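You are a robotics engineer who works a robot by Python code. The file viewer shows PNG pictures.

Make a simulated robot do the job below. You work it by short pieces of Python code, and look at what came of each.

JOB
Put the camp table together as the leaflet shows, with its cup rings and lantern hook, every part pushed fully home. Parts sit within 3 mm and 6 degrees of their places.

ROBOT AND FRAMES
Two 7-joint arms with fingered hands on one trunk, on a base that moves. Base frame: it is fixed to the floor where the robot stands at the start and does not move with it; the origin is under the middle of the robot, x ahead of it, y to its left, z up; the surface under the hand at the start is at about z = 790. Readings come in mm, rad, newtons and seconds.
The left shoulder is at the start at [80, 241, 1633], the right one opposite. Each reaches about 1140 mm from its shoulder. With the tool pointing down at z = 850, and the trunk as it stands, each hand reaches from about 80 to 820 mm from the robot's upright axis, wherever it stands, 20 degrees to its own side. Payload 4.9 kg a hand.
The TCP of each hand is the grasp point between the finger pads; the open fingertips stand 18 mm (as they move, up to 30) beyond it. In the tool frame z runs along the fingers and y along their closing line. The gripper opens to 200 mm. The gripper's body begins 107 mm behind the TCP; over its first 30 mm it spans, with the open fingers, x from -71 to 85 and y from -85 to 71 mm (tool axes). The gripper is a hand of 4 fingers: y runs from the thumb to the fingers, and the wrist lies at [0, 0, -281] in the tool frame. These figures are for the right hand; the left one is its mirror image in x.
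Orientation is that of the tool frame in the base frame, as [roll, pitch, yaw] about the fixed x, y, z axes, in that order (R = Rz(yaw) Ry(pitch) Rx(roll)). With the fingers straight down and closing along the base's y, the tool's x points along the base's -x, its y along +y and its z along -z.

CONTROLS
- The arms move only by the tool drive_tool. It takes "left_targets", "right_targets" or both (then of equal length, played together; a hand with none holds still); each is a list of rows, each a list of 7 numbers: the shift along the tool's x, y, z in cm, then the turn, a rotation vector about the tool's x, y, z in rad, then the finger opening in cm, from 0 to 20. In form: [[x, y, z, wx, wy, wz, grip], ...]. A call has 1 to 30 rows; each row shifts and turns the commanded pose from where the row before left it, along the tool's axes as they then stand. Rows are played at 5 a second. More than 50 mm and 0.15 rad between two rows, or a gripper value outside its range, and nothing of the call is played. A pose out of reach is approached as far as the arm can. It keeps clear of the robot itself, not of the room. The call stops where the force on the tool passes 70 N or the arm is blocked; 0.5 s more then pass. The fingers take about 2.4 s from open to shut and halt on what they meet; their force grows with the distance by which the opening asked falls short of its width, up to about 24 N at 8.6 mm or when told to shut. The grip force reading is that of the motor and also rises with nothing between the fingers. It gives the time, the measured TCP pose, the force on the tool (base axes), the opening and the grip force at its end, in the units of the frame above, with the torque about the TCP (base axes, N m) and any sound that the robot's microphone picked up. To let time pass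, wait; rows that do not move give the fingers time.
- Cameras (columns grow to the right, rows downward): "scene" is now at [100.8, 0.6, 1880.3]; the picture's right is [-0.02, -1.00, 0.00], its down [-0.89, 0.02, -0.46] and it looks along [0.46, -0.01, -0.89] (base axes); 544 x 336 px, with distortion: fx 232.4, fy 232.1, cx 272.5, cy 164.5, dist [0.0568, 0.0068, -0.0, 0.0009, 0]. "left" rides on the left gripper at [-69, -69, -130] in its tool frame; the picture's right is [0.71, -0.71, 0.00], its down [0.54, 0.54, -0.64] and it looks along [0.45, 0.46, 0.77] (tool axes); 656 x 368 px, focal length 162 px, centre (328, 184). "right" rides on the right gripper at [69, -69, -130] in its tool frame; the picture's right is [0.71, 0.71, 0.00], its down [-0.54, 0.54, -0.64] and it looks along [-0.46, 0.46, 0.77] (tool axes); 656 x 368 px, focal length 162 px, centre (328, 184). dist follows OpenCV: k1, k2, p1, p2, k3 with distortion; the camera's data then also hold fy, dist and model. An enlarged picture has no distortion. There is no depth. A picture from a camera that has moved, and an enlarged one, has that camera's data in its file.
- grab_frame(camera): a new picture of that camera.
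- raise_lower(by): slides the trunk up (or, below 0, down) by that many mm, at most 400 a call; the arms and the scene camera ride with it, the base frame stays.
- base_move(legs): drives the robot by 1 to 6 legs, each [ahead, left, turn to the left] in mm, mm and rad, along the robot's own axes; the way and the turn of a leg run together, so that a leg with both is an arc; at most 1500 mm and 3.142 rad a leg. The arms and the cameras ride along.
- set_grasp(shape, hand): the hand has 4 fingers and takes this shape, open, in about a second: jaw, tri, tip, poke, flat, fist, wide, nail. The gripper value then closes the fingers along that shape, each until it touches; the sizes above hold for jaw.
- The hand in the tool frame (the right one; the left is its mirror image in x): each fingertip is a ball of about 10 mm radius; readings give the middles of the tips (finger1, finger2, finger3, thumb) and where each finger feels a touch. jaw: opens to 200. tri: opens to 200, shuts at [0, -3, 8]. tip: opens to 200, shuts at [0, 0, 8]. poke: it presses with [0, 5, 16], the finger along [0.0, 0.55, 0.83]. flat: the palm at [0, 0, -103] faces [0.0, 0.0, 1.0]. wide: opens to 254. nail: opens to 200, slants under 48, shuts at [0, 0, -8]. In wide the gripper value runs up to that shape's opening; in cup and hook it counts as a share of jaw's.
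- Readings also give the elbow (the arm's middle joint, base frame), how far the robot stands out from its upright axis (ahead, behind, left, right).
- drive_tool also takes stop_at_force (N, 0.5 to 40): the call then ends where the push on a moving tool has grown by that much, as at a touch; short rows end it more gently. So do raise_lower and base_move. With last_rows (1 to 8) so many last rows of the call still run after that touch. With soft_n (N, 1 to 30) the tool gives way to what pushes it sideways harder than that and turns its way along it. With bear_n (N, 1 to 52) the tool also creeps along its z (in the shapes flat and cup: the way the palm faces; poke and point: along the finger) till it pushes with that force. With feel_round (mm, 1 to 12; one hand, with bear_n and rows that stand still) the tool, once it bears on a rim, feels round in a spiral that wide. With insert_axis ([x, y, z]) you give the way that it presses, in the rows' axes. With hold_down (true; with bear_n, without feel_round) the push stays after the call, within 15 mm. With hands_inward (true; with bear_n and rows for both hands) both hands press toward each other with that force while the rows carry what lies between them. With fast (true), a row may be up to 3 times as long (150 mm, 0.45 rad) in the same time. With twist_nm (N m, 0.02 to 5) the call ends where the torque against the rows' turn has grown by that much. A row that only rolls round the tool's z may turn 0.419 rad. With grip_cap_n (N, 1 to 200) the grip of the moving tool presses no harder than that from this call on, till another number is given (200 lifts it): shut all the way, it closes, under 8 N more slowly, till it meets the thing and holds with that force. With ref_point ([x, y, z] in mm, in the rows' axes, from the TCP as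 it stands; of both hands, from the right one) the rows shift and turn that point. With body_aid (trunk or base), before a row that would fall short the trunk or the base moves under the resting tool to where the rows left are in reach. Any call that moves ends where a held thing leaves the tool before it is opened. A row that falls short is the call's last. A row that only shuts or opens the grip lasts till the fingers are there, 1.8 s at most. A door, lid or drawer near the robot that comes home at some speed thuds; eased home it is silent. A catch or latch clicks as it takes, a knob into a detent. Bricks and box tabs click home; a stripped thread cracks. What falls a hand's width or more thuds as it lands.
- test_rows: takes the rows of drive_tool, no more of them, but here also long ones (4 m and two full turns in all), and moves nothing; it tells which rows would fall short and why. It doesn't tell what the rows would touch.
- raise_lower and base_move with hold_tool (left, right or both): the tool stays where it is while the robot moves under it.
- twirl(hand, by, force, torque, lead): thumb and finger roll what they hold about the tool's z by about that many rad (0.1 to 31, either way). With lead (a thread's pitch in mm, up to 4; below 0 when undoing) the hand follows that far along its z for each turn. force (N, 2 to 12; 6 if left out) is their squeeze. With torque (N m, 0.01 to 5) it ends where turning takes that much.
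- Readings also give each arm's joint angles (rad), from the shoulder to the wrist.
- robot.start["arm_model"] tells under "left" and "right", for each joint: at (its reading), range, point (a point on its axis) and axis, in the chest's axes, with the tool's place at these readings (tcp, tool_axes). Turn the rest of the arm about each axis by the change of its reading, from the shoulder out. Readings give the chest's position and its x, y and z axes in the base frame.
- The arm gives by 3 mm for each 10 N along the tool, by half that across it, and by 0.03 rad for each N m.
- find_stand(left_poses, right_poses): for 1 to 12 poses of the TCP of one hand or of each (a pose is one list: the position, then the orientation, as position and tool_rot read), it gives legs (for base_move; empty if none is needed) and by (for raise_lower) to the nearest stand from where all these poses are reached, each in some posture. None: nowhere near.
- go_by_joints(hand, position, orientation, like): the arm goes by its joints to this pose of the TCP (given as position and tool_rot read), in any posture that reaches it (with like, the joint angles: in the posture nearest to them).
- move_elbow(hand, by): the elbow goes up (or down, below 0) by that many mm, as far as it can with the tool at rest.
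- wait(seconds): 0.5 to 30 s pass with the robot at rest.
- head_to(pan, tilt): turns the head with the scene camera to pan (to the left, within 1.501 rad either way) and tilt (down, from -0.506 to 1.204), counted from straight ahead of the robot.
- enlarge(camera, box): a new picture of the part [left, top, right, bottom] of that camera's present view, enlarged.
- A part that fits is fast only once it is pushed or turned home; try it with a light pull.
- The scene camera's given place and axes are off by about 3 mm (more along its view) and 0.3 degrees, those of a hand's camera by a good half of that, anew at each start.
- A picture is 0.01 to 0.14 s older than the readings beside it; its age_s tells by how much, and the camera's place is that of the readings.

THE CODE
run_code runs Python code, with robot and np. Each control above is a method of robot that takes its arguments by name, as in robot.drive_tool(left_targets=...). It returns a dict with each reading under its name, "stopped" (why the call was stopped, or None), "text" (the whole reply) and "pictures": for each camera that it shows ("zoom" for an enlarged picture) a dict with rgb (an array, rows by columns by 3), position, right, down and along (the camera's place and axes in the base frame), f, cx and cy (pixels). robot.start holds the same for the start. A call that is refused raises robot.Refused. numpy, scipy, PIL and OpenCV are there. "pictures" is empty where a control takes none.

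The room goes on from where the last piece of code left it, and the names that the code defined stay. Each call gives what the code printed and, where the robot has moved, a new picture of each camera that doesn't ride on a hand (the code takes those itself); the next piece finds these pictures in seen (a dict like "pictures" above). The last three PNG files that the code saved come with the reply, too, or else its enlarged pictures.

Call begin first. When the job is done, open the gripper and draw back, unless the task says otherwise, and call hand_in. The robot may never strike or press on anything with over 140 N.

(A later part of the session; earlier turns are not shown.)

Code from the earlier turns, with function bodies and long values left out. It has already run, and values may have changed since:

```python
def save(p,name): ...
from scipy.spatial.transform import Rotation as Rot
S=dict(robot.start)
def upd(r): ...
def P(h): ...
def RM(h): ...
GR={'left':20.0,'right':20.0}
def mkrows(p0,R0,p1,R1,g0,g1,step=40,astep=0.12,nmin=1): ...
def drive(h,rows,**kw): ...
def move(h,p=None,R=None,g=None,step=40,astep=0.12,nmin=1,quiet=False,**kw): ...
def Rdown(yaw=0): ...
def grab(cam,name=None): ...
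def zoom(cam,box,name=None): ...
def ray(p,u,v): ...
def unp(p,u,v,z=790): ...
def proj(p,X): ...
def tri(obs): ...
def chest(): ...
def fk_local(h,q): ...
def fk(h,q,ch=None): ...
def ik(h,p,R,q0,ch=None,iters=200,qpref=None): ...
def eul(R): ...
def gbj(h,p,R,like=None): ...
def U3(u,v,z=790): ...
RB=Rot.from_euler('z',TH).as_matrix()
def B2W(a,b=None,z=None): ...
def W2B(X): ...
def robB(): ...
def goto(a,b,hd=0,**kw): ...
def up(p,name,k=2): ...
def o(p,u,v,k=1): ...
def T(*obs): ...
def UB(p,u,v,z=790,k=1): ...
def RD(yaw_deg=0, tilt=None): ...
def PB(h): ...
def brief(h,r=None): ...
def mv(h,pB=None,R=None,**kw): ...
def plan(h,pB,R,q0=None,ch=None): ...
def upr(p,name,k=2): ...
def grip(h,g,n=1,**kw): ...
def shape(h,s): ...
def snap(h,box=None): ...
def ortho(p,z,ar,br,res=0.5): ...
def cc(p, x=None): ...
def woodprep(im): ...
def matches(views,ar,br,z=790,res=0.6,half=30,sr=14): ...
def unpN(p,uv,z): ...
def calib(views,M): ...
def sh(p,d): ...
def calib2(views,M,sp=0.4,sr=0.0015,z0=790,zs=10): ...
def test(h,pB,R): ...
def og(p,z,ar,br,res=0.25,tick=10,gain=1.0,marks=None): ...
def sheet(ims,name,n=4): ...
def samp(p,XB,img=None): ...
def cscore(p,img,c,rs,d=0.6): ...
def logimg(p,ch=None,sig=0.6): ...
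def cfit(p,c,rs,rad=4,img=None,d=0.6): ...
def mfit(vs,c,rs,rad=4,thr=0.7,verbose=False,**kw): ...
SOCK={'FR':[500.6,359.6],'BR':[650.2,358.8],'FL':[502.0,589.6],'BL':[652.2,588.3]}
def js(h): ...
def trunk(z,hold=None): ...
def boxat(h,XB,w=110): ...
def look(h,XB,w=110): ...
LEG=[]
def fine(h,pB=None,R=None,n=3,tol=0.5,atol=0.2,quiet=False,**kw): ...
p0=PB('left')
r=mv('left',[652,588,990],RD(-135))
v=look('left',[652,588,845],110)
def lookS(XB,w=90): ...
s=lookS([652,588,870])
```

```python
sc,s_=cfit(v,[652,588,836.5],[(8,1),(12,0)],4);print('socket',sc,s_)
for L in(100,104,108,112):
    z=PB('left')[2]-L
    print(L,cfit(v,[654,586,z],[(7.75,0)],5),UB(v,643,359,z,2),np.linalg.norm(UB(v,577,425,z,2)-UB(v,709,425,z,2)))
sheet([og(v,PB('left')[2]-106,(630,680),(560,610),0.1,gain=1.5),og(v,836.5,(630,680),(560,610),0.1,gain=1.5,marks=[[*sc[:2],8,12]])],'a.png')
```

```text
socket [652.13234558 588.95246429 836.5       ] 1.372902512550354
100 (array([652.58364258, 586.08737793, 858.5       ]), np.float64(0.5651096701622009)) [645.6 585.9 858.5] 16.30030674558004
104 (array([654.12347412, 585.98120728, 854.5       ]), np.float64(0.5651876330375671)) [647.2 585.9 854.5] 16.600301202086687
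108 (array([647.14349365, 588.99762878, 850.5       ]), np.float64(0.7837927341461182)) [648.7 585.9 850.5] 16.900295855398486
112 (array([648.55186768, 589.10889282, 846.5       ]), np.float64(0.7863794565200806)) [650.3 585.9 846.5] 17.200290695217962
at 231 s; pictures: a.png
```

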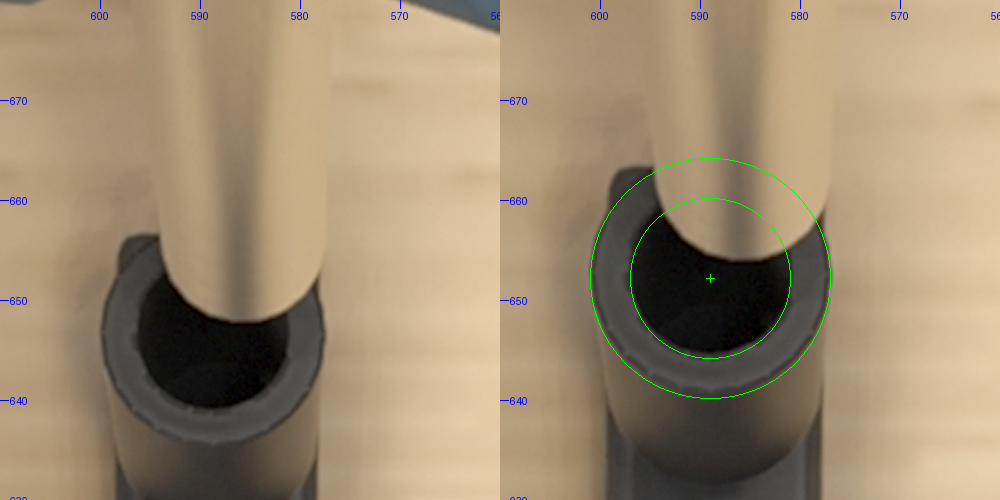

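```python
def fine(h,pB=None,R=None,n=4,tol=0.6,atol=0.3,quiet=False,gain=0.7,**kw):
    pB=PB(h) if pB is None else np.array(pB,float);R=RM(h) if R is None else R
    if np.linalg.norm(PB(h)-pB)>4 or np.linalg.norm(Rot.from_matrix(RM(h).T@R).as_rotvec())>0.03:
        r=mv(h,pB,R,quiet=True,**kw)
        if r['stopped']: brief(h);return r
    r=upd(robot.wait(seconds=0.5))
    for i in range(n):
        e=pB-PB(h);rv=Rot.from_matrix(RM(h).T@R).as_rotvec()
        if np.linalg.norm(e)<tol and np.degrees(np.linalg.norm(rv))<atol: break
        r=mv(h,PB(h)+gain*e,RM(h)@Rot.from_rotvec(rv*gain).as_matrix(),quiet=True,**kw)
        if r['stopped']: break
        r=upd(robot.wait(seconds=0.5))
    if not quiet: brief(h)
    return r
fine('left',[651.9,589.7,942],RD(-135))
v=look('left',[652,588,845],110)
sc,s_=cfit(v,[652,588,836.5],[(12,0)],3);print('socket',sc,s_)
sheet([og(v,PB('left')[2]-100,(630,680),(565,615),0.1,gain=1.5,marks=[[*sc[:2],8]]),og(v,836.5,(630,680),(565,615),0.1,gain=1.5,marks=[[*sc[:2],8,12]])],'a.png')
```

```text
left B [652.7 591.4 941.8] yaw,tb,ta [-135.14    0.06   -0.1 ] F [ 0.2 -0.3  0.4] T [0.   0.   0.02] w 12.4 gf 23.9 stop None
socket [653.63476562 589.21328125 836.5       ] 0.6790586113929749
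at 236 s; pictures: scene, a.png
```

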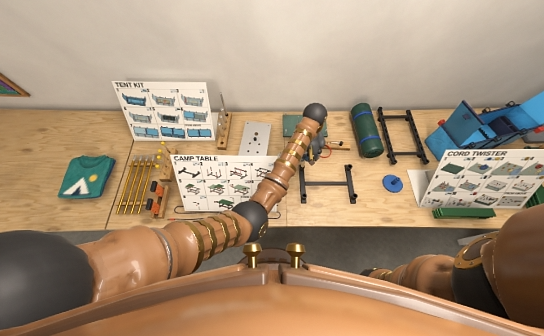

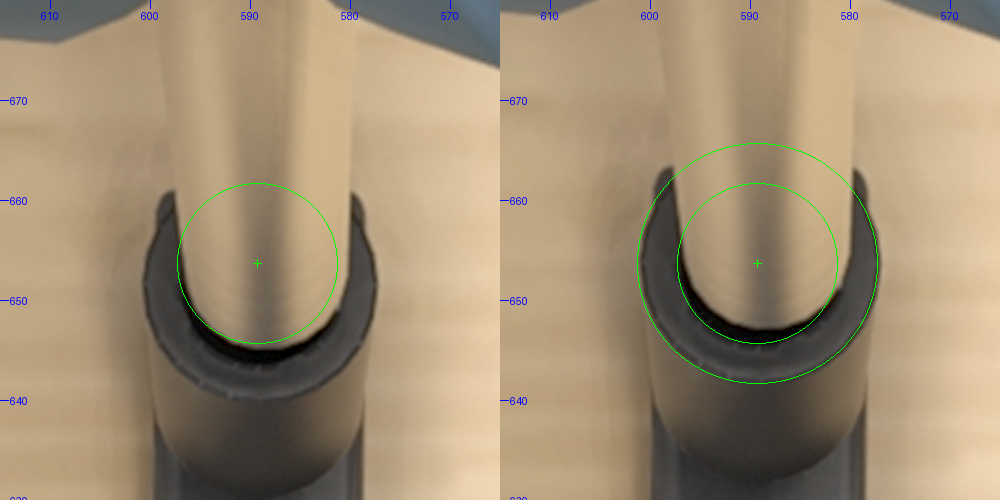

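```python
def rel(h,d,n=1,g=None,rv=None,quiet=False,**kw):
    # shift in bench axes, split in n rows
    R=RM(h);dt=R.T@B2W(d)/10/n;w=np.zeros(3) if rv is None else R.T@B2W(np.radians(rv))/n
    r=drive(h,[[*map(float,dt),*map(float,w),float(GR[h] if g is None else g)]]*n,**kw)
    if not quiet:
        brief(h)
        for l in r['text'].split('\n'):
            if any(k in l for k in('sound','heard','click','thud','felt','sank','sink')): print('   ',l)
    return r
r=rel('left',[0,0.5,-3],1)
r=rel('left',[0,0,-14],7,stop_at_force=4);print(r['text'][:600])
```

```text
left B [652.6 590.2 938.5] yaw,tb,ta [-135.14    0.15   -0.02] F [-0.2  0.  -0.1] T [-0.02 -0.01  0.  ] w 12.4 gf 24.1 stop None
left B [652.1 591.6 925.3] yaw,tb,ta [-135.14    0.15   -0.02] F [ 0.3 -0.1 -0.7] T [ 0.   -0.01 -0.01] w 12.4 gf 23.9 stop None
time: 238.5
left_position: [794.0, 380.4, 925.3]
left_tool_rot: [-3.14, 0.002, 0.493]
left_ft_force: [0.3, -0.2, -0.7]
left_torque: [0.0, -0.01, -0.01]
left_gripper_width: 12.4
left_finger_force: 23.9
left_shape: tri
left_fingertips: [[-14.0, -0.4, 6.8], [0.3, 12.9, 7.5], [13.9, 0.0, 6.6], [-0.1, -15.0, 7.1]]
left_touch: [[-7.7, 0.2, 7.4], [0.1, 7.2, 7.1], [8.4, -0.5, 7.3], [0.4, -8.7, 7.2]]
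left_joint angles: [-0.892, 0.473, 0.403, 1.206, -0.176, -1.642, -0.264]
left_elbow: [514.5, 690.7, 1218.8]
right_position: [184.0, 7.2, 954.9]
right_tool_rot: [3.138, 0.005, 1.285]
right_ft_force: [1.2, 0
at 238 s; pictures: scene
```

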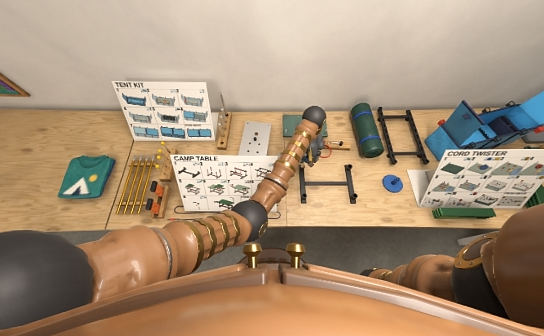

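```python
for i in range(8):
    r=rel('left',[0,0,-4],2,stop_at_force=12)
    if r['stopped']: break
print(r['text'][:900])
v=look('left',[652,588,860],160);up(v,'a.png',2)
```

```text
left B [653.1 591.1 921.3] yaw,tb,ta [-135.14    0.06   -0.1 ] F [0.2 0.1 0.1] T [-0.01 -0.03 -0.05] w 12.4 gf 23.9 stop None
left B [653.4 590.5 916.7] yaw,tb,ta [-135.14    0.06   -0.1 ] F [-0.6  0.   0.6] T [-0.01 -0.    0.  ] w 12.4 gf 24.2 stop None
left B [652.7 591.1 913. ] yaw,tb,ta [-135.14    0.15   -0.02] F [0.2 0.8 0.3] T [0. 0. 0.] w 12.4 gf 24.2 stop None
left B [653.3 590.7 909.1] yaw,tb,ta [-135.25    0.15   -0.02] F [-1.2 -0.4  1.4] T [-0.    0.01  0.04] w 12.4 gf 24.0 stop None
left B [652.6 589.8 907.2] yaw,tb,ta [-135.25    0.06   -0.1 ] F [-1.2  0.7  4.5] T [ 0.08  0.01 -0.02] w 12.4 gf 23.8 stop None
    heard: snap
left B [652.7 589.8 906.8] yaw,tb,ta [-135.14    0.02   -0.06] F [-3.2  1.9 14.4] T [0.08 0.07 0.  ] w 12.5 gf 23.8 stop None
left B [653.5 588.6 905.6] yaw,tb,ta [-135.14   -0.06   -0.15] F [-3.2  1.7 21.1] T [0.07 0.03 0.  ] w 12.5 gf 23.7 stop None
left B [653.5 588.4 905.2] yaw,tb,ta [-135.19   -0.06   -0.15] F [-3.3  2.1 30.4] T [0.15 0.09 0.02] w 13.1 gf 23.7 stop None
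time: 244.3
left_position: [794.5, 377.0, 905.2]
left_tool_rot: [3.139, 0.001, 0.492]
left_ft_force: [-2.6, 3.0, 30.4]
left_torque: [0.17, 0.04, 0.02]
left_gripper_width: 13.1
left_finger_force: 23.7
left_shape: tri
left_fingertips: [[-14.0, -0.4, 6.8], [0.3, 12.9, 7.5], [13.9, 0.0, 6.6], [-0.1, -15.0, 7.1]]
left_touch: [[-7.9, -1.8, 6.5], [-0.8, 6.3, 7.3], [7.7, 0.2, 6.6], [-0.3, -9.4, 7.0]]
left_joint angles: [-0.88, 0.485, 0.398, 1.134, -0.178, -1.581, -0.257]
left_elbow: [519.1, 686.3, 1221.0]
right_position: [182.6, 7.2, 956.6]
right_tool_rot: [3.137, 0.005, 1.285]
right_ft_force: [-0.8, -0.4, 0.0]
right_torque: [0.03, 0.04, 0.04]
right_gripper_width: 29.3
right_finger_force: 0.0
right_shape: jaw
right_fingertips: [[25.1, -0.1, 7.2], [0.2, 24.1, 8.5], [-24.9, -0.5, 8.3], [-0.4, -23.3, 8.6]]
right_joint angles: [0.873, -0.014, 0.588, 1.892, 0.012, -1.873, -1.471]
right_elbow: [257.4,
at 244 s; pictures: scene, a.png
```

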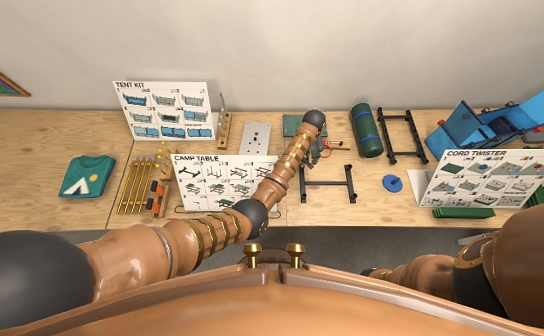

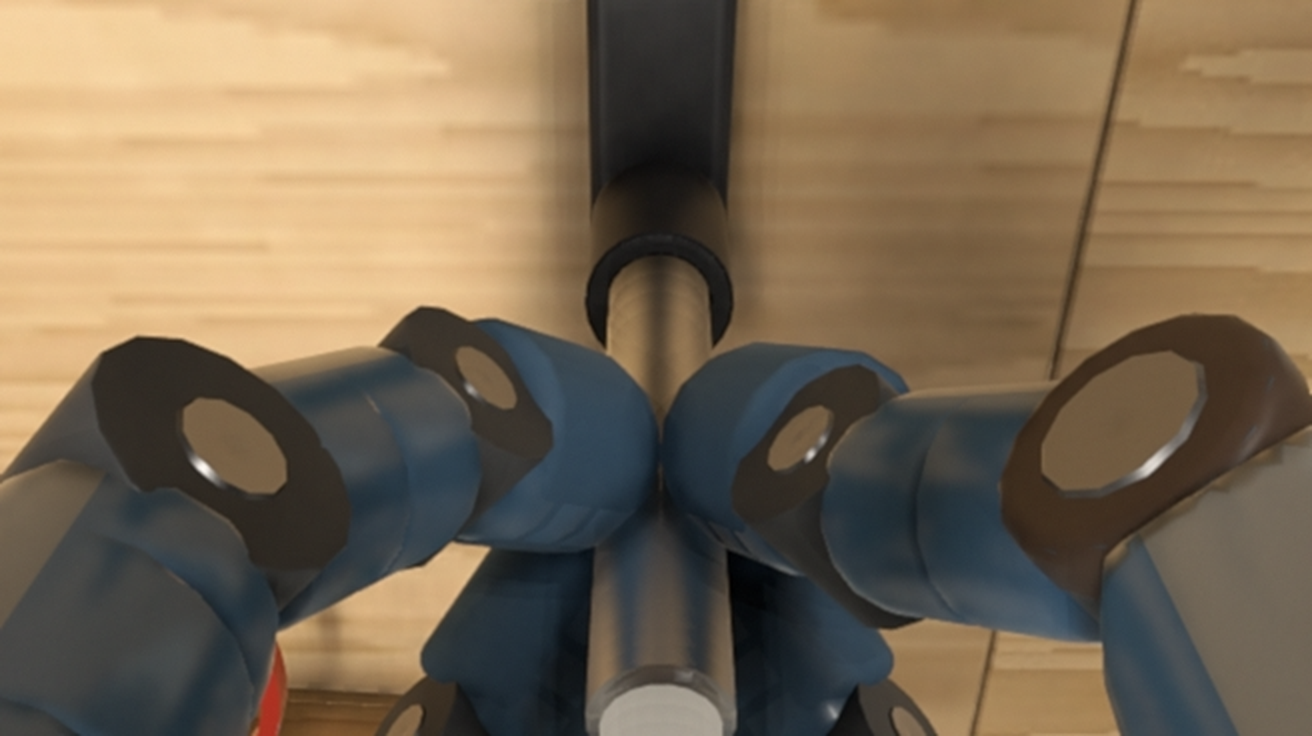

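```python
r=rel('left',[0,0,10],2)
grip('left',5,2);brief('left')
r=mv('left',PB('left')+[0,0,60],RD(-135))
v=look('left',[652,588,900],160);up(v,'b.png',2)
r=mv('left',[790,620,1050],RD(-135))
r=mv('left',[830,960,1060],RD(-135))
r=mv('left',[847.5,993.5,1000],RD(-135))
r=mv('left',[847.5,993.5,955],RD(-135),stop_at_force=4)
v=look('left',LEG[1],220);up(v,'a.png',2)
print(cfit(v,[847.5,993.5,923],[(7,0)],2))
```

```text
left B [653.9 588.9 905.8] yaw,tb,ta [-135.14    0.1    -0.15] F [-4.1 -1.3 10.7] T [0.02 0.1  0.08] w 13.0 gf 23.8 stop None
left B [653.  589.8 907.7] yaw,tb,ta [-135.14    0.02   -0.23] F [-0.3  0.6 -0.2] T [-0.05 -0.01  0.01] w 51.0 gf 0.0 stop None
left B [652.  590.7 964.7] yaw,tb,ta [-134.85   -0.19    0.22] F [-0.8 -0.2 -0.5] T [ 0.01 -0.02  0.01] w 51.0 gf 0.0 stop None
left B [ 787.8  619.  1051.7] yaw,tb,ta [-134.91    0.18   -0.23] F [ 0.3  0.6 -0.5] T [-0.01 -0.   -0.02] w 51.0 gf 0.1 stop None
left B [ 834.8  959.8 1056.6] yaw,tb,ta [-134.97   -0.06   -0.06] F [ 0.6 -1.   0.9] T [-0.01  0.01  0.04] w 51.0 gf 0.0 stop None
left B [845.5 994.  999.9] yaw,tb,ta [-134.97   -0.02   -0.11] F [-0.1 -0.8  0.1] T [ 0.03  0.01 -0.01] w 51.0 gf 0.1 stop None
left B [848.  993.1 955.7] yaw,tb,ta [-134.97   -0.06   -0.06] F [0.9 0.8 0.9] T [-0.    0.01 -0.02] w 51.0 gf 0.0 stop None
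(array([847.95809631, 992.62017365, 923.        ]), np.float64(0.625725507736206))
at 255 s; pictures: scene, b.png, a.png
```

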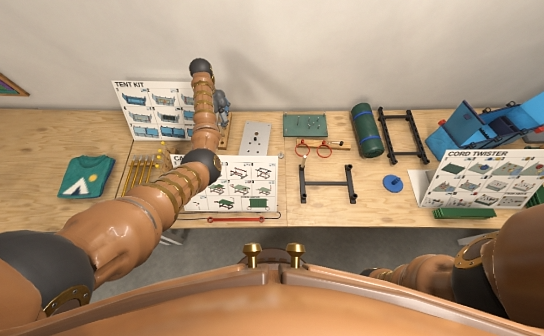

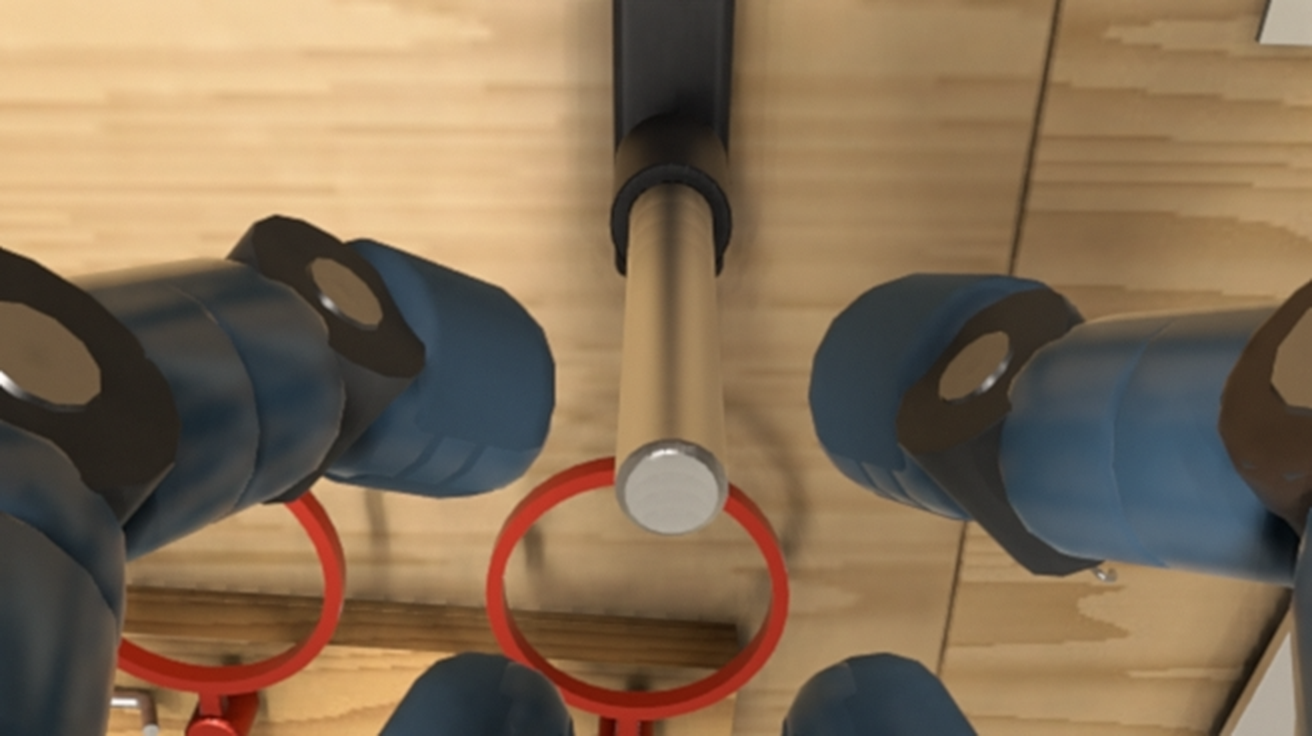

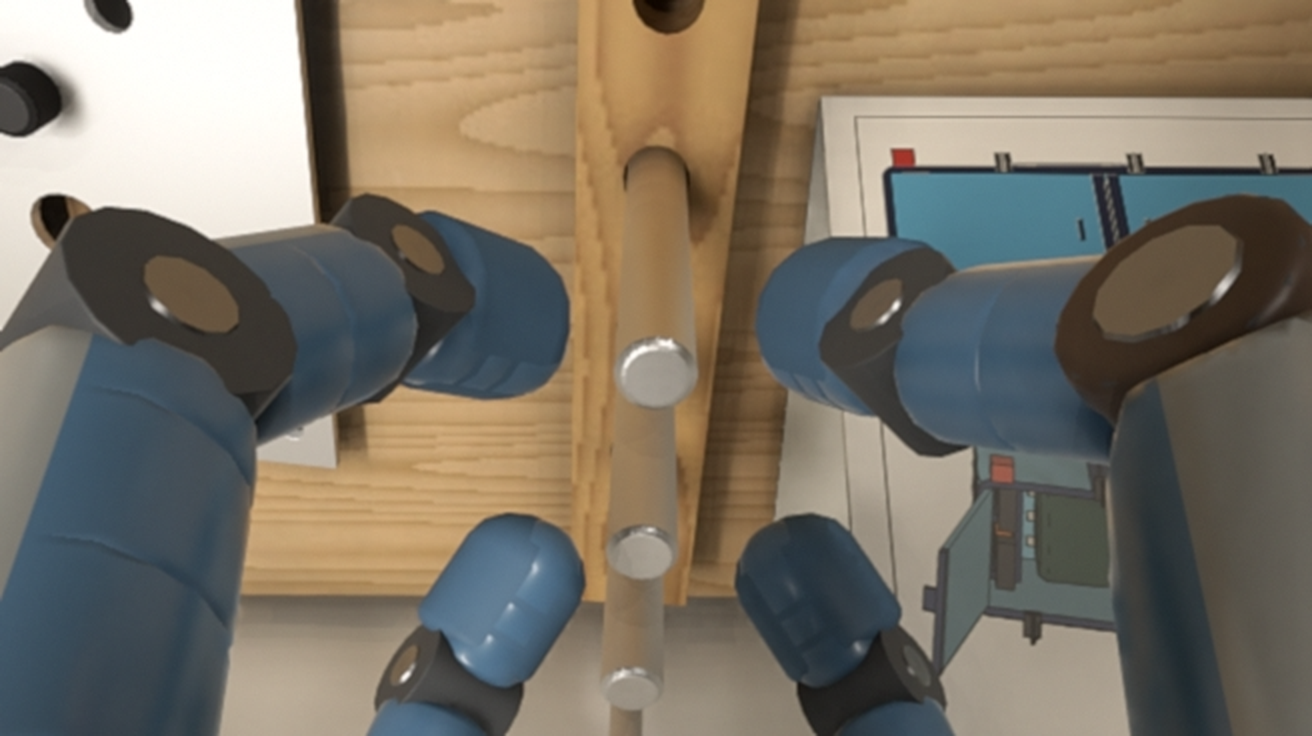

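```python
def handpts(h,pB,R,g,shp='tri'):
    # spheres (B frame) of the hand for opening g (mm)
    out=[]
    for k,(ux,uy) in enumerate(((1,0),(0,1),(-1,0),(0,-1))):
        rt=g/2+10; zt=8
        f=(rt-12)/98
        J=[(rt,zt,10.5),(31.5+f*74,-17-f*6,12),(56+f*35,-46-f*11,13.5),(55,-111,15),(45,-140,25)]
        if shp=='tip' and k in(0,2): J=[(145,-11,10.5),(130,-38,12),(105,-68,13.5),(55,-111,15),(45,-140,25)]
        for (r0,z0,s0),(r1,z1,s1) in zip(J[:-1],J[1:]):
            for t in np.linspace(0,1,6): r_=r0+(r1-r0)*t;out.append([ux*r_,uy*r_,z0+(z1-z0)*t,s0+(s1-s0)*t])
    for z in(-150,-180,-210,-240,-281): out.append([0,0,z,52])
    sx=1 if h=='right' else -1
    out.append([69*sx,-69,-140,22]);out.append([55*sx,-55,-170,15])
    out=np.array(out);X=np.array(pB)+out[:,:3]@(RB.T@R).T
    return X,out[:,3]
def d_rect(X,o_,u,v):
    o_,u,v=map(np.array,(o_,u,v));D=X-o_
    s=np.clip(D@u/(u@u),0,1);t=np.clip(D@v/(v@v),0,1)
    return np.linalg.norm(D-np.outer(s,u)-np.outer(t,v),axis=1)
def d_cyl(X,c,r):
    dr=np.maximum(np.hypot(X[:,0]-c[0],X[:,1]-c[1])-r,0);dz=np.maximum(X[:,2]-c[2],0);return np.hypot(dr,dz)
def clear_rack(pB,R,g,others):
    X,s=handpts('left',pB,R,g)
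    return dict(leaf=round((d_rect(X,[835,1040,790],[147,0,266],[0,320,0])-s-2).min(),1),wall=round((1052-X[:,0]-s).min(),1),legs=[round((d_cyl(X,LEG[i]+[0,0,2],8 if i<4 else 5)-s).min(),1) for i in others])
for z in(950,925,900): print(z,clear_rack([847.5,993.5,z],RD(-135),36,[2,3,4]))
for i in(2,3):
  for tl in((15,0),(20,0),(20,-10)):
    R=RD(-135,tl);tip=np.array([LEG[i][0],LEG[i][1],897.]);pt=tip-8*(RB.T@R)[:,2]
    print(i,tl,(RB.T@R)[:,2].round(2),[clear_rack(pt+[0,0,dz],R,36,range(i+1,5)) for dz in(0,80)])
```

```text
950 {'leaf': np.float64(35.8), 'wall': np.float64(147.4), 'legs': [np.float64(19.6), np.float64(56.4), np.float64(80.2)]}
925 {'leaf': np.float64(23.8), 'wall': np.float64(147.4), 'legs': [np.float64(11.3), np.float64(48.3), np.float64(79.9)]}
900 {'leaf': np.float64(11.8), 'wall': np.float64(147.4), 'legs': [np.float64(10.7), np.float64(42.1), np.float64(79.9)]}
2 (15, 0) [-0.    0.26 -0.97] [{'leaf': np.float64(7.0), 'wall': np.float64(102.0), 'legs': [np.float64(10.9), np.float64(35.3)]}, {'leaf': np.float64(24.1), 'wall': np.float64(102.0), 'legs': [np.float64(43.4), np.float64(50.0)]}]
2 (20, 0) [-0.    0.34 -0.94] [{'leaf': np.float64(12.4), 'wall': np.float64(102.0), 'legs': [np.float64(9.2), np.float64(32.7)]}, {'leaf': np.float64(27.7), 'wall': np.float64(102.0), 'legs': [np.float64(41.8), np.float64(50.5)]}]
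2 (20, -10) [ 0.17  0.34 -0.92] [{'leaf': np.float64(14.6), 'wall': np.float64(110.8), 'legs': [np.float64(11.4), np.float64(45.6)]}, {'leaf': np.float64(29.7), 'wall': np.float64(110.8), 'legs': [np.float64(44.9), np.float64(54.2)]}]
3 (15, 0) [-0.    0.26 -0.97] [{'leaf': np.float64(16.1), 'wall': np.float64(56.6), 'legs': [np.float64(1.6)]}, {'leaf': np.float64(10.4), 'wall': np.float64(56.6), 'legs': [np.float64(14.5)]}]
3 (20, 0) [-0.    0.34 -0.94] [{'leaf': np.float64(19.1), 'wall': np.float64(56.6), 'legs': [np.float64(-4.3)]}, {'leaf': np.float64(15.9), 'wall': np.float64(56.6), 'legs': [np.float64(14.2)]}]
3 (20, -10) [ 0.17  0.34 -0.92] [{'leaf': np.float64(18.5), 'wall': np.float64(65.4), 'legs': [np.float64(4.4)]}, {'leaf': np.float64(17.5), 'wall': np.float64(65.4), 'legs': [np.float64(14.3)]}]
at 255 s; pictures: none, as the robot has not moved
```

```python
grip('left',3.6,2)
r=mv('left',[847.5,993.3,900],RD(-135),stop_at_force=4)
assert not r['stopped']
r=grip('left',0,3);brief('left');print(S.get('left_touch'))
p0=PB('left')
r=rel('left',[0,0,45],4,stop_at_force=8);assert not r['stopped']
r=mv('left',[835,985,1055],RD(-135))
r=mv('left',[790,620,1070],RD(-135))
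r=mv('left',[660,365,1060],RD(-135));js('left')
r=mv('left',[651,359,960],RD(-135))
upd(robot.wait(seconds=0.5))
def sockview(c,L=100,name='a.png',zs=836.5):
    v=look('left',[c[0],c[1],845],110)
    sc,s_=cfit(v,[c[0],c[1],zs],[(12,0),(8,1)],3);print('socket',sc.round(1),round(s_,2),'tcp',PB('left').round(1))
    ar=(c[0]-25,c[0]+25);br=(c[1]-25,c[1]+25)
    sheet([og(v,PB('left')[2]-L,ar,br,0.08,tick=5,gain=1.5,marks=[[*sc[:2],8]]),og(v,zs,ar,br,0.08,tick=5,gain=1.5,marks=[[*sc[:2],8,12]])],name)
    return v,sc
v,sc=sockview(SOCK['BR'])
```

```text
left B [845.5 992.5 899.3] yaw,tb,ta [-135.48    0.1     0.27] F [-0.2  0.3  0. ] T [0.01 0.01 0.01] w 36.7 gf 0.0 stop None
left B [845.4 992.5 899.2] yaw,tb,ta [-135.48    0.02    0.35] F [0.4 0.4 0.6] T [-0.   -0.03  0.02] w 11.5 gf 23.8 stop None
[[-7.6, 0.3, 7.6], [-1.3, 9.4, 6.5], [6.2, 1.0, 6.8], [-1.1, -6.8, 6.8]]
left B [847.6 994.9 944.9] yaw,tb,ta [-135.48    0.02    0.35] F [ 0.4 -0.2  0.2] T [-0.02  0.05 -0.01] w 11.5 gf 24.3 stop None
left B [ 835.1  984.5 1054.5] yaw,tb,ta [-134.74   -0.06    0.11] F [-0.2 -0.9 -0.4] T [ 0.02 -0.04  0.01] w 11.5 gf 23.8 stop None
left B [ 789.3  619.9 1069.8] yaw,tb,ta [-134.79    0.39   -0.02] F [0.8 0.  0.3] T [ 0.02 -0.01  0.02] w 11.5 gf 24.5 stop None
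left B [ 658.6  366.9 1059.2] yaw,tb,ta [-135.19   -0.11    0.06] F [ 0.3 -0.4 -0.1] T [-0.   -0.02 -0.02] w 11.6 gf 24.5 stop None
left [-0.965, 0.983, 0.351, 0.616, -0.291, -1.564, -0.014] elbow [ 367.  669. 1383.]
left B [ 655.9  359.6 1009.9] yaw,tb,ta [-135.31   -0.15   -0.07] F [-0.2 -0.9 -0.4] T [-0.01 -0.04  0.  ] w 11.6 gf 23.8 stop None
socket [649.  360.8 836.5] 1.8 tcp [ 656.2  359.6 1009.7]
at 271 s; pictures: scene, a.png
```

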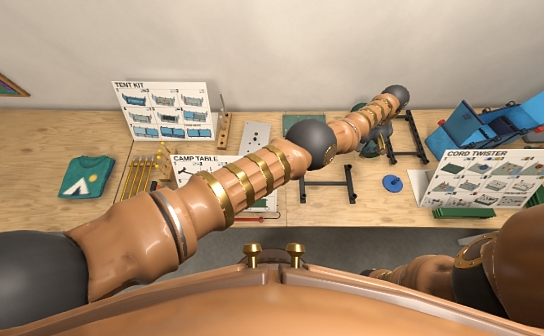

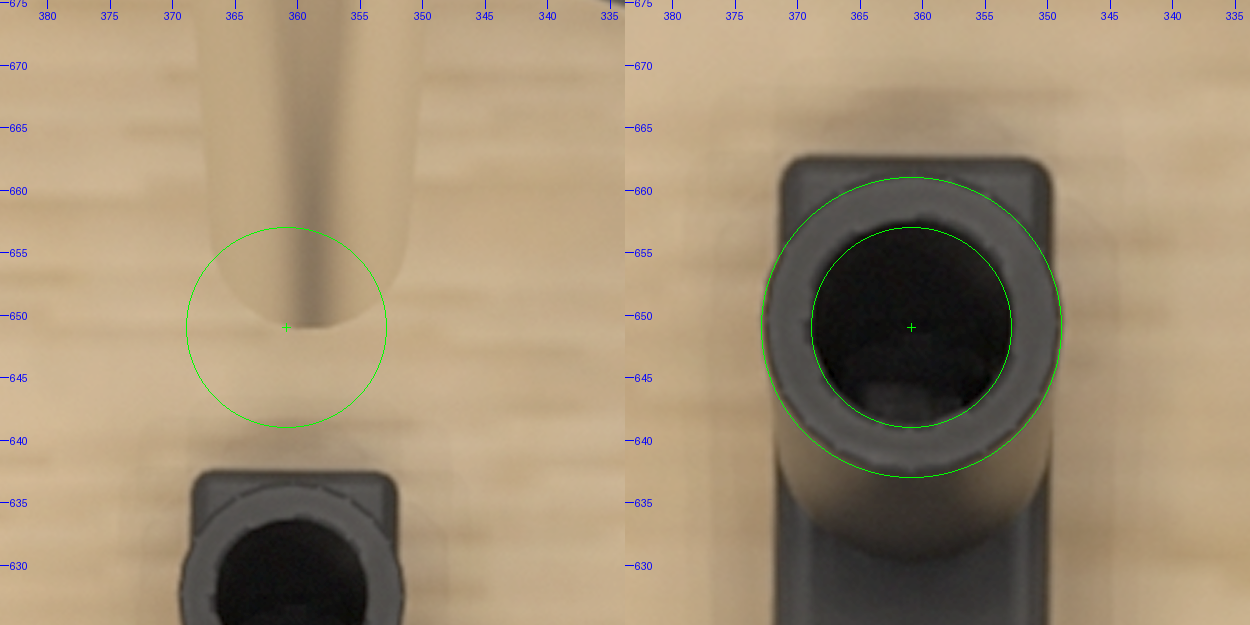

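```python
print(r['text'][:1500]);js('left')
test('left',[650,360,905],RD(-135))
```

```text
time: 270.3
left_position: [731.3, 157.0, 1009.9]
left_tool_rot: [3.139, -0.001, 0.49]
left_ft_force: [-0.4, -0.8, -0.4]
left_torque: [-0.02, -0.04, 0.0]
left_gripper_width: 11.6
left_finger_force: 23.8
left_shape: tri
left_fingertips: [[-15.2, -0.7, 6.6], [-0.2, 15.1, 7.0], [14.0, 0.2, 6.9], [0.5, -13.0, 6.7]]
left_touch: [[-8.0, 0.2, 6.7], [-0.9, 8.5, 6.8], [7.8, -0.4, 6.5], [0.9, -5.6, 6.8]]
left_joint angles: [-0.902, 1.11, 0.33, 0.218, -0.305, -1.311, 0.051]
left_elbow: [575.6, 519.9, 1433.4]
left hand out of reach, approached as far as the arm can: row 2 (row 2: the arm is stretched; short by 17.0 mm and 0.0 rad)
right_position: [182.7, 7.6, 957.3]
right_tool_rot: [3.138, 0.005, 1.285]
right_ft_force: [0.2, 0.6, 0.2]
right_torque: [-0.01, -0.01, 0.0]
right_gripper_width: 29.3
right_finger_force: 0.0
right_shape: jaw
right_fingertips: [[25.1, -0.1, 7.2], [0.2, 24.1, 8.5], [-24.9, -0.5, 8.3], [-0.4, -23.3, 8.6]]
right_joint angles: [0.874, -0.017, 0.59, 1.901, 0.016, -1.876, -1.471]
right_elbow: [256.6, 411.6, 1150.7]
left joints allow a turn about the tool's z of: [2.967, -2.967]
trunk travel left (down, up): [-616.0, 224.0]
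robot x, y, heading: [268.0, 697.3, -0.298]
stands out: [679.0, 300.0, 345.0, 763.0]
chest position: [264.9, 693.4, 1598.9]
chest axes: [[0.9552, -0.2959, -0.0024], [0.2959, 0.9552, 0.0032], [0.0013, -0.0038, 1.0]]
head pan, tilt: [0.0, 1.098]
left [-0.902, 1.11, 0.33, 0.218, -0.305, -1.311, 0.051] elbow [ 403.  663. 1433.]
left hand would fall short: row 1 (row 1: the arm is stretched; short by 100.0 mm and 0.0 rad; the last pose is in reach with the trunk moved by -100.0 mm; with body_aid the robot looks for a place from which the rows are in reach)
left fingertips at the last pose, as now bent (base frame): [[712.0, 156.0, 901.0], [733.0, 150.0, 901.0], [738.0, 169.0, 901.0], [719.0, 174.0, 901.0]]
at 271 s; pictures: scene
```

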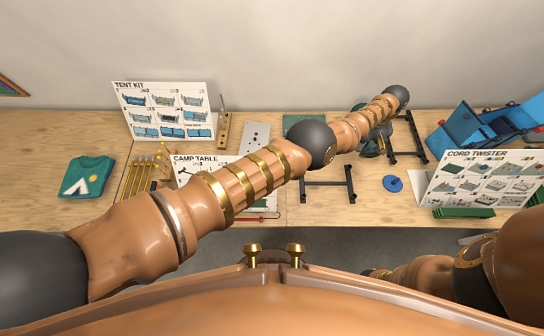

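```python
def drive(h,rows,**kw):
    r=upd(robot.drive_tool(**{h+'_targets':rows},**kw))
    GR[h]=rows[-1][6]
    r['short']=False
    for l in r['text'].split('\n'):
        if 'out of reach' in l or 'short' in l: print('  !!',l);r['short']=True
        elif l.startswith('heard'): print('  >>',l)
    return r
def rel(h,d,n=1,g=None,rv=None,quiet=False,**kw):
    R=RM(h);dt=R.T@B2W(d)/10/n;w=np.zeros(3) if rv is None else R.T@B2W(np.radians(rv))/n
    r=drive(h,[[*map(float,dt),*map(float,w),float(GR[h] if g is None else g)]]*n,**kw)
    if not quiet: brief(h)
    return r
trunk(1470,'left');js('left');brief('left')
r=mv('left',[649.5,361.5,960],RD(-135))
r=mv('left',[649.5,361.5,943],RD(-135),stop_at_force=4)
v,sc=sockview([649,360.8])
```

```text
chest [267.2, 691.8, 1590.0] None
left [-0.873, 1.206, 0.344, 0.031, -0.34, -1.232, 0.082] elbow [ 422.  659. 1468.]
left B [ 655.9  358.8 1010.3] yaw,tb,ta [-135.14   -0.06    0.02] F [ 0.1 -0.3 -0.8] T [ 0.02  0.01 -0.02] w 11.6 gf 24.5 stop None
  !! left hand out of reach, approached as far as the arm can: row 1 (row 1: the arm is stretched; short by 12.0 mm and 0.0 rad)
left B [654.7 361.5 996. ] yaw,tb,ta [-135.25   -0.06    0.02] F [-0.1 -1.   0.3] T [ 0.02 -0.   -0.02] w 11.6 gf 23.8 stop None
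  !! left hand out of reach, approached as far as the arm can: row 1 (row 1: the arm is stretched; short by 19.0 mm and 0.0 rad)
left B [653.3 362.  988.2] yaw,tb,ta [-135.25   -0.06    0.02] F [-0.1 -0.1 -0.5] T [-0.01 -0.    0.02] w 11.6 gf 24.2 stop None
socket [649.8 360.5 836.5] 1.8 tcp [653.3 362.  988.2]
at 274 s; pictures: scene, a.png
```

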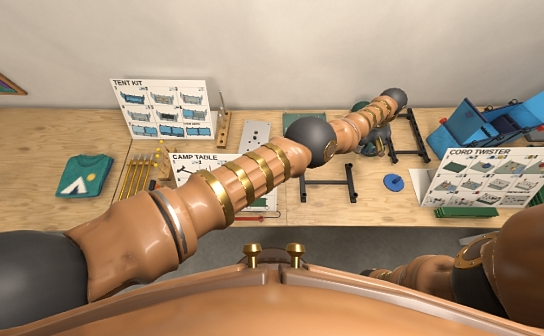

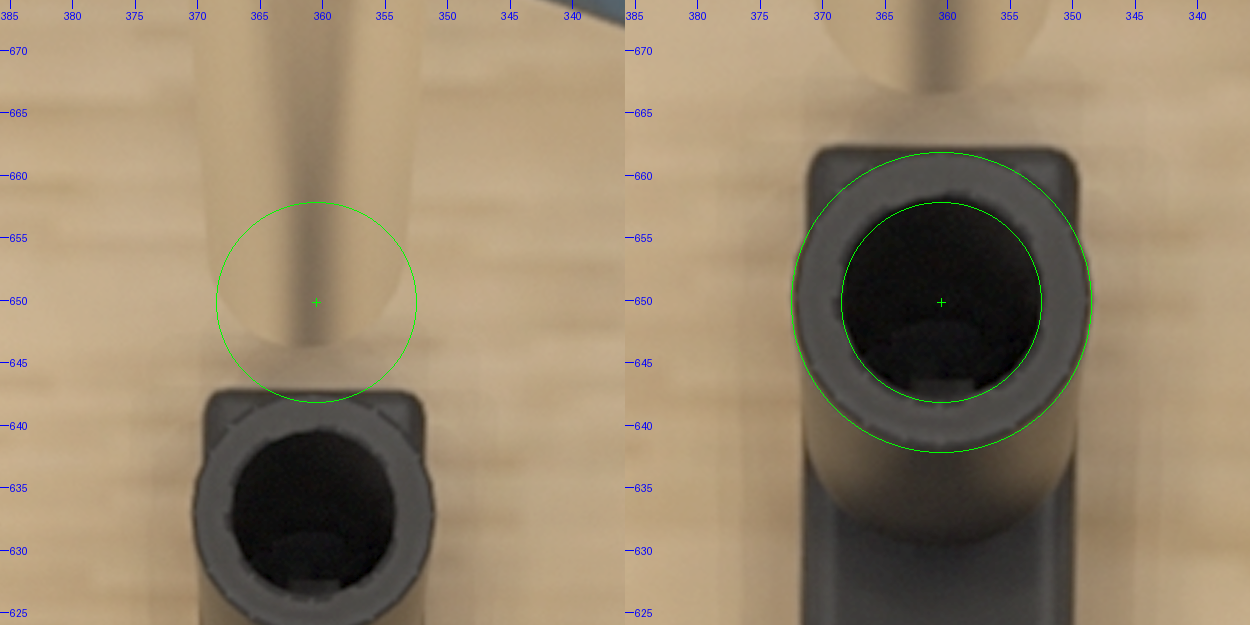

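```python
r=mv('left',[625,420,1040],RD(-135));js('left')
trunk(1470,'left');js('left');brief('left')
r=test('left',[650,360,900],RD(-135))
r=mv('left',[649,361.5,990],RD(-135));js('left')
```

```text
left B [ 622.4  423.6 1041.5] yaw,tb,ta [-135.25   -0.06    0.02] F [-0.2  1.   0.2] T [ 0.    0.   -0.03] w 12.0 gf 24.0 stop None
left [-1.07, 0.752, 0.443, 1.066, -0.302, -1.752, -0.101] elbow [ 308.  700. 1286.]
chest [266.7, 694.6, 1470.4] None
left [-1.079, 0.826, 0.422, 1.225, -0.335, -1.977, -0.134] elbow [ 315.  680. 1196.]
left B [ 622.5  423.7 1042.4] yaw,tb,ta [-135.25   -0.15    0.1 ] F [ 0.9 -0.7 -0.5] T [-0.02  0.    0.  ] w 12.6 gf 24.0 stop None
every row is in reach
left fingertips at the last pose, as now bent (base frame): [[712.0, 151.0, 893.0], [732.0, 145.0, 893.0], [738.0, 165.0, 892.0], [719.0, 170.0, 892.0]]
left B [646.3 364.2 991.3] yaw,tb,ta [-134.68   -0.1     0.15] F [ 0.4 -0.4 -0.6] T [-0.02  0.01 -0.03] w 12.7 gf 23.6 stop None
left [-1.025, 0.972, 0.407, 0.799, -0.339, -1.721, -0.037] elbow [ 350.  655. 1248.]
at 280 s; pictures: scene
```

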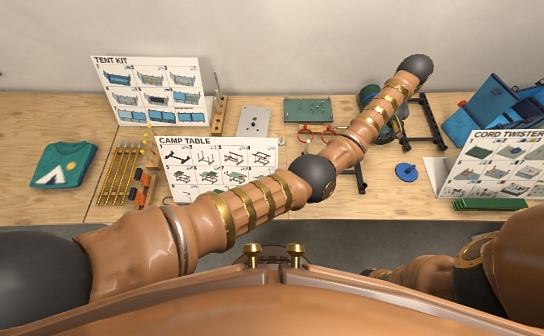

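```python
r=mv('left',[649,361.3,955],RD(-135))
r=mv('left',[649,361.3,943],RD(-135),stop_at_force=4)
v,sc=sockview([649.5,360.6])
```

```text
left B [649.6 359.8 955.4] yaw,tb,ta [-135.19    0.42   -0.55] F [0.  0.5 0.2] T [-0.01  0.01 -0.02] w 12.7 gf 24.4 stop None
left B [649.9 361.1 942.3] yaw,tb,ta [-134.68   -0.23    0.02] F [-0.  -0.5 -1.1] T [-0.01  0.01  0.01] w 12.7 gf 24.1 stop None
socket [648.5 360.4 836.5] 1.14 tcp [649.9 361.1 942.3]
at 281 s; pictures: scene, a.png
```

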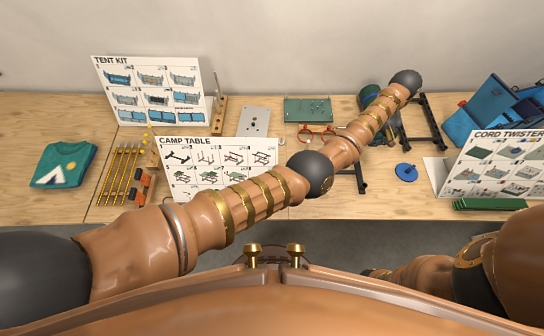

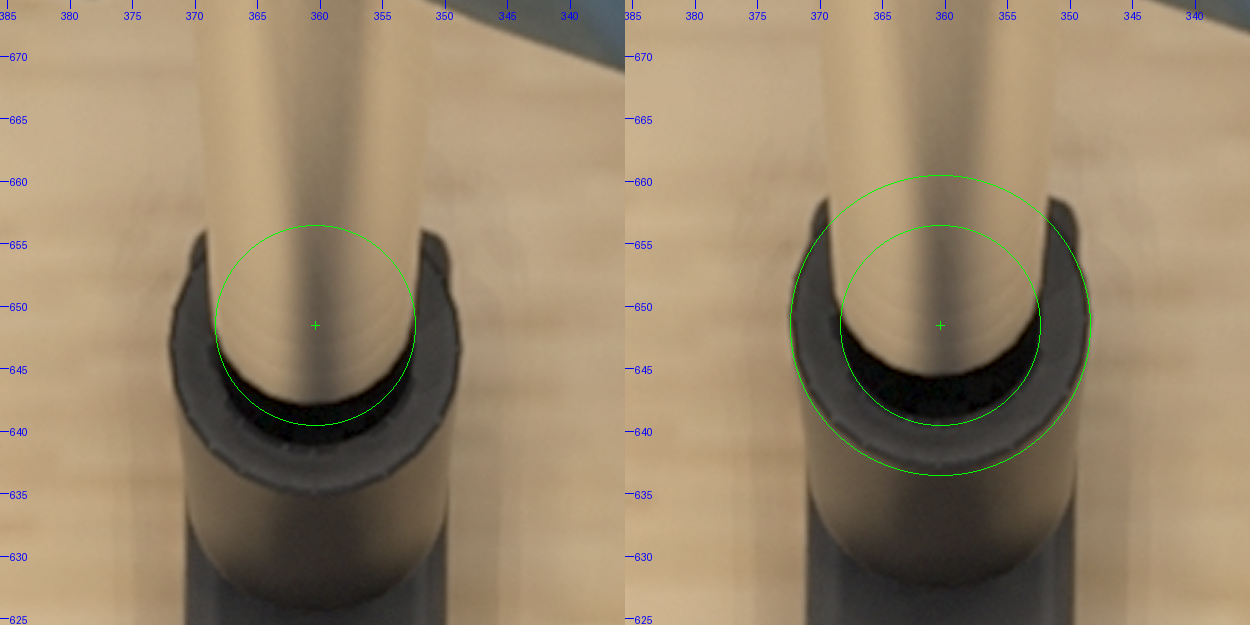

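```python
def Fz(h): return S[h+'_ft_force'][2]
def push(h,depth,step=4,fmax=15,sf=6,quiet=False):
    d=0;heard=[]
    while d<depth-1e-6:
        s=min(step,depth-d);d+=s
        r=rel(h,[0,0,-s],2,stop_at_force=sf,quiet=True)
        if r.get('heard'): heard.append(r['heard'])
        if not quiet: print('  z',PB(h).round(1),'F',W2B(S[h+'_ft_force']).round(1),'T',W2B(S[h+'_torque']).round(2),r['stopped'] or '')
        if Fz(h)>fmax or r['short']: break
    return heard
r=rel('left',[-1.3,0,-3])
push('left',16,4,3,3)
```

```text
left B [649.8 360.  938.4] yaw,tb,ta [-134.68   -0.15   -0.06] F [ 0.5 -0.2  1. ] T [-0.01  0.01  0.01] w 12.7 gf 24.5 stop None
  z [649.8 358.6 935.5] F [-0.6  1.  -0.4] T [ 0.05 -0.02  0.01] 
  z [648.6 359.4 929.2] F [ 0.1  0.3 -0.3] T [ 0.04 -0.01 -0.01] 
  z [649.4 359.4 926.8] F [-0.7  0.4 -0.2] T [ 0.09 -0.01 -0.01] 
  z [650.2 358.8 922.3] F [-0.5  0.2 -0.7] T [0.08 0.02 0.01]
at 286 s; pictures: scene
```

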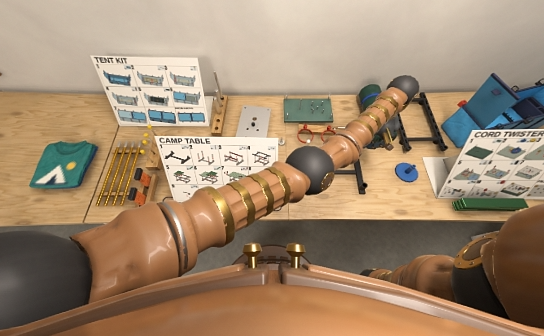

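```python
print(push('left',28,4,15,12))
r=rel('left',[0,0,5],2)
grip('left',4.5,2);brief('left')
r=rel('left',[0,0,70],3)
for i in(2,3):
  res=[]
  for yw in(-150,-142,-135,-128,-120):
    for ta in(8,12,16,20):
      for tb in(0,-8,-15):
        R=RD(yw,(ta,tb));tip=np.array([LEG[i][0],LEG[i][1],902.]);pt=tip-8*(RB.T@R)[:,2]
        cs=[clear_rack(pt+[0,0,dz],R,34,range(i+1,5)) for dz in(0,30,60,100)]
        res.append((min(min(c['leaf'],*c['legs']) for c in cs),yw,ta,tb))
  res.sort(reverse=True);print(i,res[:6]);print([r_ for r_ in res if r_[3]==0][:5])
```

```text
z [649.4 359.5 917.1] F [-0.2  0.2  0. ] T [0.03 0.01 0.01] 
  z [650.1 359.7 913.2] F [0.3 0.3 0.1] T [ 0.04  0.04 -0.03] 
  z [649.7 358.6 910.2] F [-1.   0.9  2.9] T [0.07 0.04 0.03] 
  >> heard: snap
  z [649.3 360.3 907.1] F [-1.   2.8  2.1] T [0.01 0.   0.02] 
  z [649.5 360.  906.7] F [-2.9  2.9  9.2] T [0.01 0.   0.04] 
  z [650.7 358.1 905.9] F [-4.6  3.6 21.1] T [0.05 0.03 0.04] 
['snap']
left B [650.4 358.4 906.3] yaw,tb,ta [-134.68   -0.11   -0.1 ] F [-2.5  0.5  9. ] T [0.05 0.05 0.04] w 12.6 gf 24.2 stop None
left B [650.2 360.6 907. ] yaw,tb,ta [-134.68   -0.11   -0.1 ] F [-0.2  0.1  0.3] T [ 0.01  0.   -0.01] w 46.0 gf 0.0 stop None
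left B [649.7 359.2 973.2] yaw,tb,ta [-134.68   -0.11   -0.1 ] F [-0.6 -0.3  0.2] T [-0.02 -0.01  0.02] w 46.0 gf 0.0 stop None
2 [(np.float64(12.1), -135, 16, -15), (np.float64(11.9), -135, 20, -15), (np.float64(11.9), -142, 12, -15), (np.float64(11.6), -135, 20, -8), (np.float64(11.2), -142, 16, -15), (np.float64(10.6), -142, 20, -15)]
[(np.float64(10.4), -135, 20, 0), (np.float64(7.9), -128, 20, 0), (np.float64(7.8), -135, 16, 0), (np.float64(7.8), -142, 12, 0), (np.float64(6.7), -142, 16, 0)]
3 [(np.float64(13.0), -135, 16, -15), (np.float64(11.9), -128, 20, -15), (np.float64(10.8), -142, 12, -15), (np.float64(10.4), -135, 20, -15), (np.float64(10.3), -128, 20, -8), (np.float64(8.1), -142, 8, -15)]
[(np.float64(7.9), -135, 12, 0), (np.float64(7.6), -128, 16, 0), (np.float64(7.5), -142, 8, 0), (np.float64(6.4), -120, 20, 0), (np.float64(3.8), -128, 12, 0)]
at 295 s; pictures: scene
```

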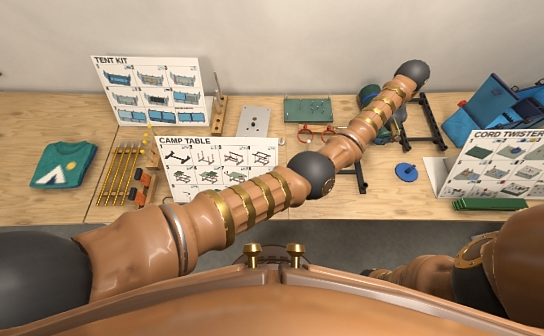

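```python
r=mv('left',[660,420,1020],RD(-135))
trunk(1530,'left')
r=mv('left',[800,620,1030],RD(-135));js('left')
R3=RD(-135,(16,0))
def tcp_for_tip(tip,R): return np.array(tip,float)-8*(RB.T@R)[:,2]
pt=tcp_for_tip([893.4,990.3,903],R3)
grip('left',3.4,2)
r=mv('left',[880,900,1030],R3);js('left')
r=mv('left',pt+[0,0,90],R3);js('left')
r=mv('left',pt+[0,0,45],R3,stop_at_force=4);js('left')
v=look('left',LEG[2],220);up(v,'a.png',2)
print(cfit(v,[893.4,990.3,923],[(7,0)],2),pt)
test('left',pt,R3)
```

```text
left B [ 660.2  421.5 1019.3] yaw,tb,ta [-135.14   -0.23    0.1 ] F [-0.4  0.1  0. ] T [0.01 0.04 0.02] w 46.0 gf 0.0 stop None
chest [265.4, 693.8, 1527.7] None
left B [ 799.4  618.1 1031.5] yaw,tb,ta [-135.08   -0.14    0.19] F [-0.3  0.4  0.4] T [ 0.02 -0.02 -0.04] w 46.1 gf 0.0 stop None
left [-0.698, 0.815, 0.412, 1.061, -0.307, -1.819, -0.45] elbow [ 412.  772. 1249.]
left B [ 879.1  900.5 1027.8] yaw,tb,ta [-134.9     0.27   16.06] F [0.3 0.1 0.6] T [0.01 0.03 0.02] w 34.0 gf 0.1 stop None
left [-0.347, 0.803, 0.297, 1.023, -0.506, -1.815, -0.752] elbow [ 468.  875. 1248.]
left B [ 893.2  989.6 1000.2] yaw,tb,ta [-134.87   -0.03   16.34] F [0.7 0.6 0.1] T [ 0.03 -0.   -0.01] w 34.0 gf 0.1 stop None
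left [-0.223, 0.792, 0.293, 0.972, -0.496, -1.726, -0.84] elbow [ 475.  917. 1244.]
left B [894.7 987.7 957.4] yaw,tb,ta [-134.94    0.05   15.94] F [ 0.  -0.1  0.6] T [ 0.02 -0.03  0.01] w 34.0 gf 0.0 stop None
left [-0.227, 0.794, 0.33, 0.871, -0.51, -1.627, -0.812] elbow [ 477.  918. 1243.]
(array([892.01638184, 992.25789795, 923.        ]), np.float64(0.6136767864227295)) [893.4        988.09490115 910.69009357]
every row is in reach
left fingertips at the last pose, as now bent (base frame): [[1117.0, 680.0, 898.0], [1152.0, 669.0, 898.0], [1163.0, 704.0, 908.0], [1126.0, 715.0, 908.0]]
at 307 s; pictures: scene, a.png
```

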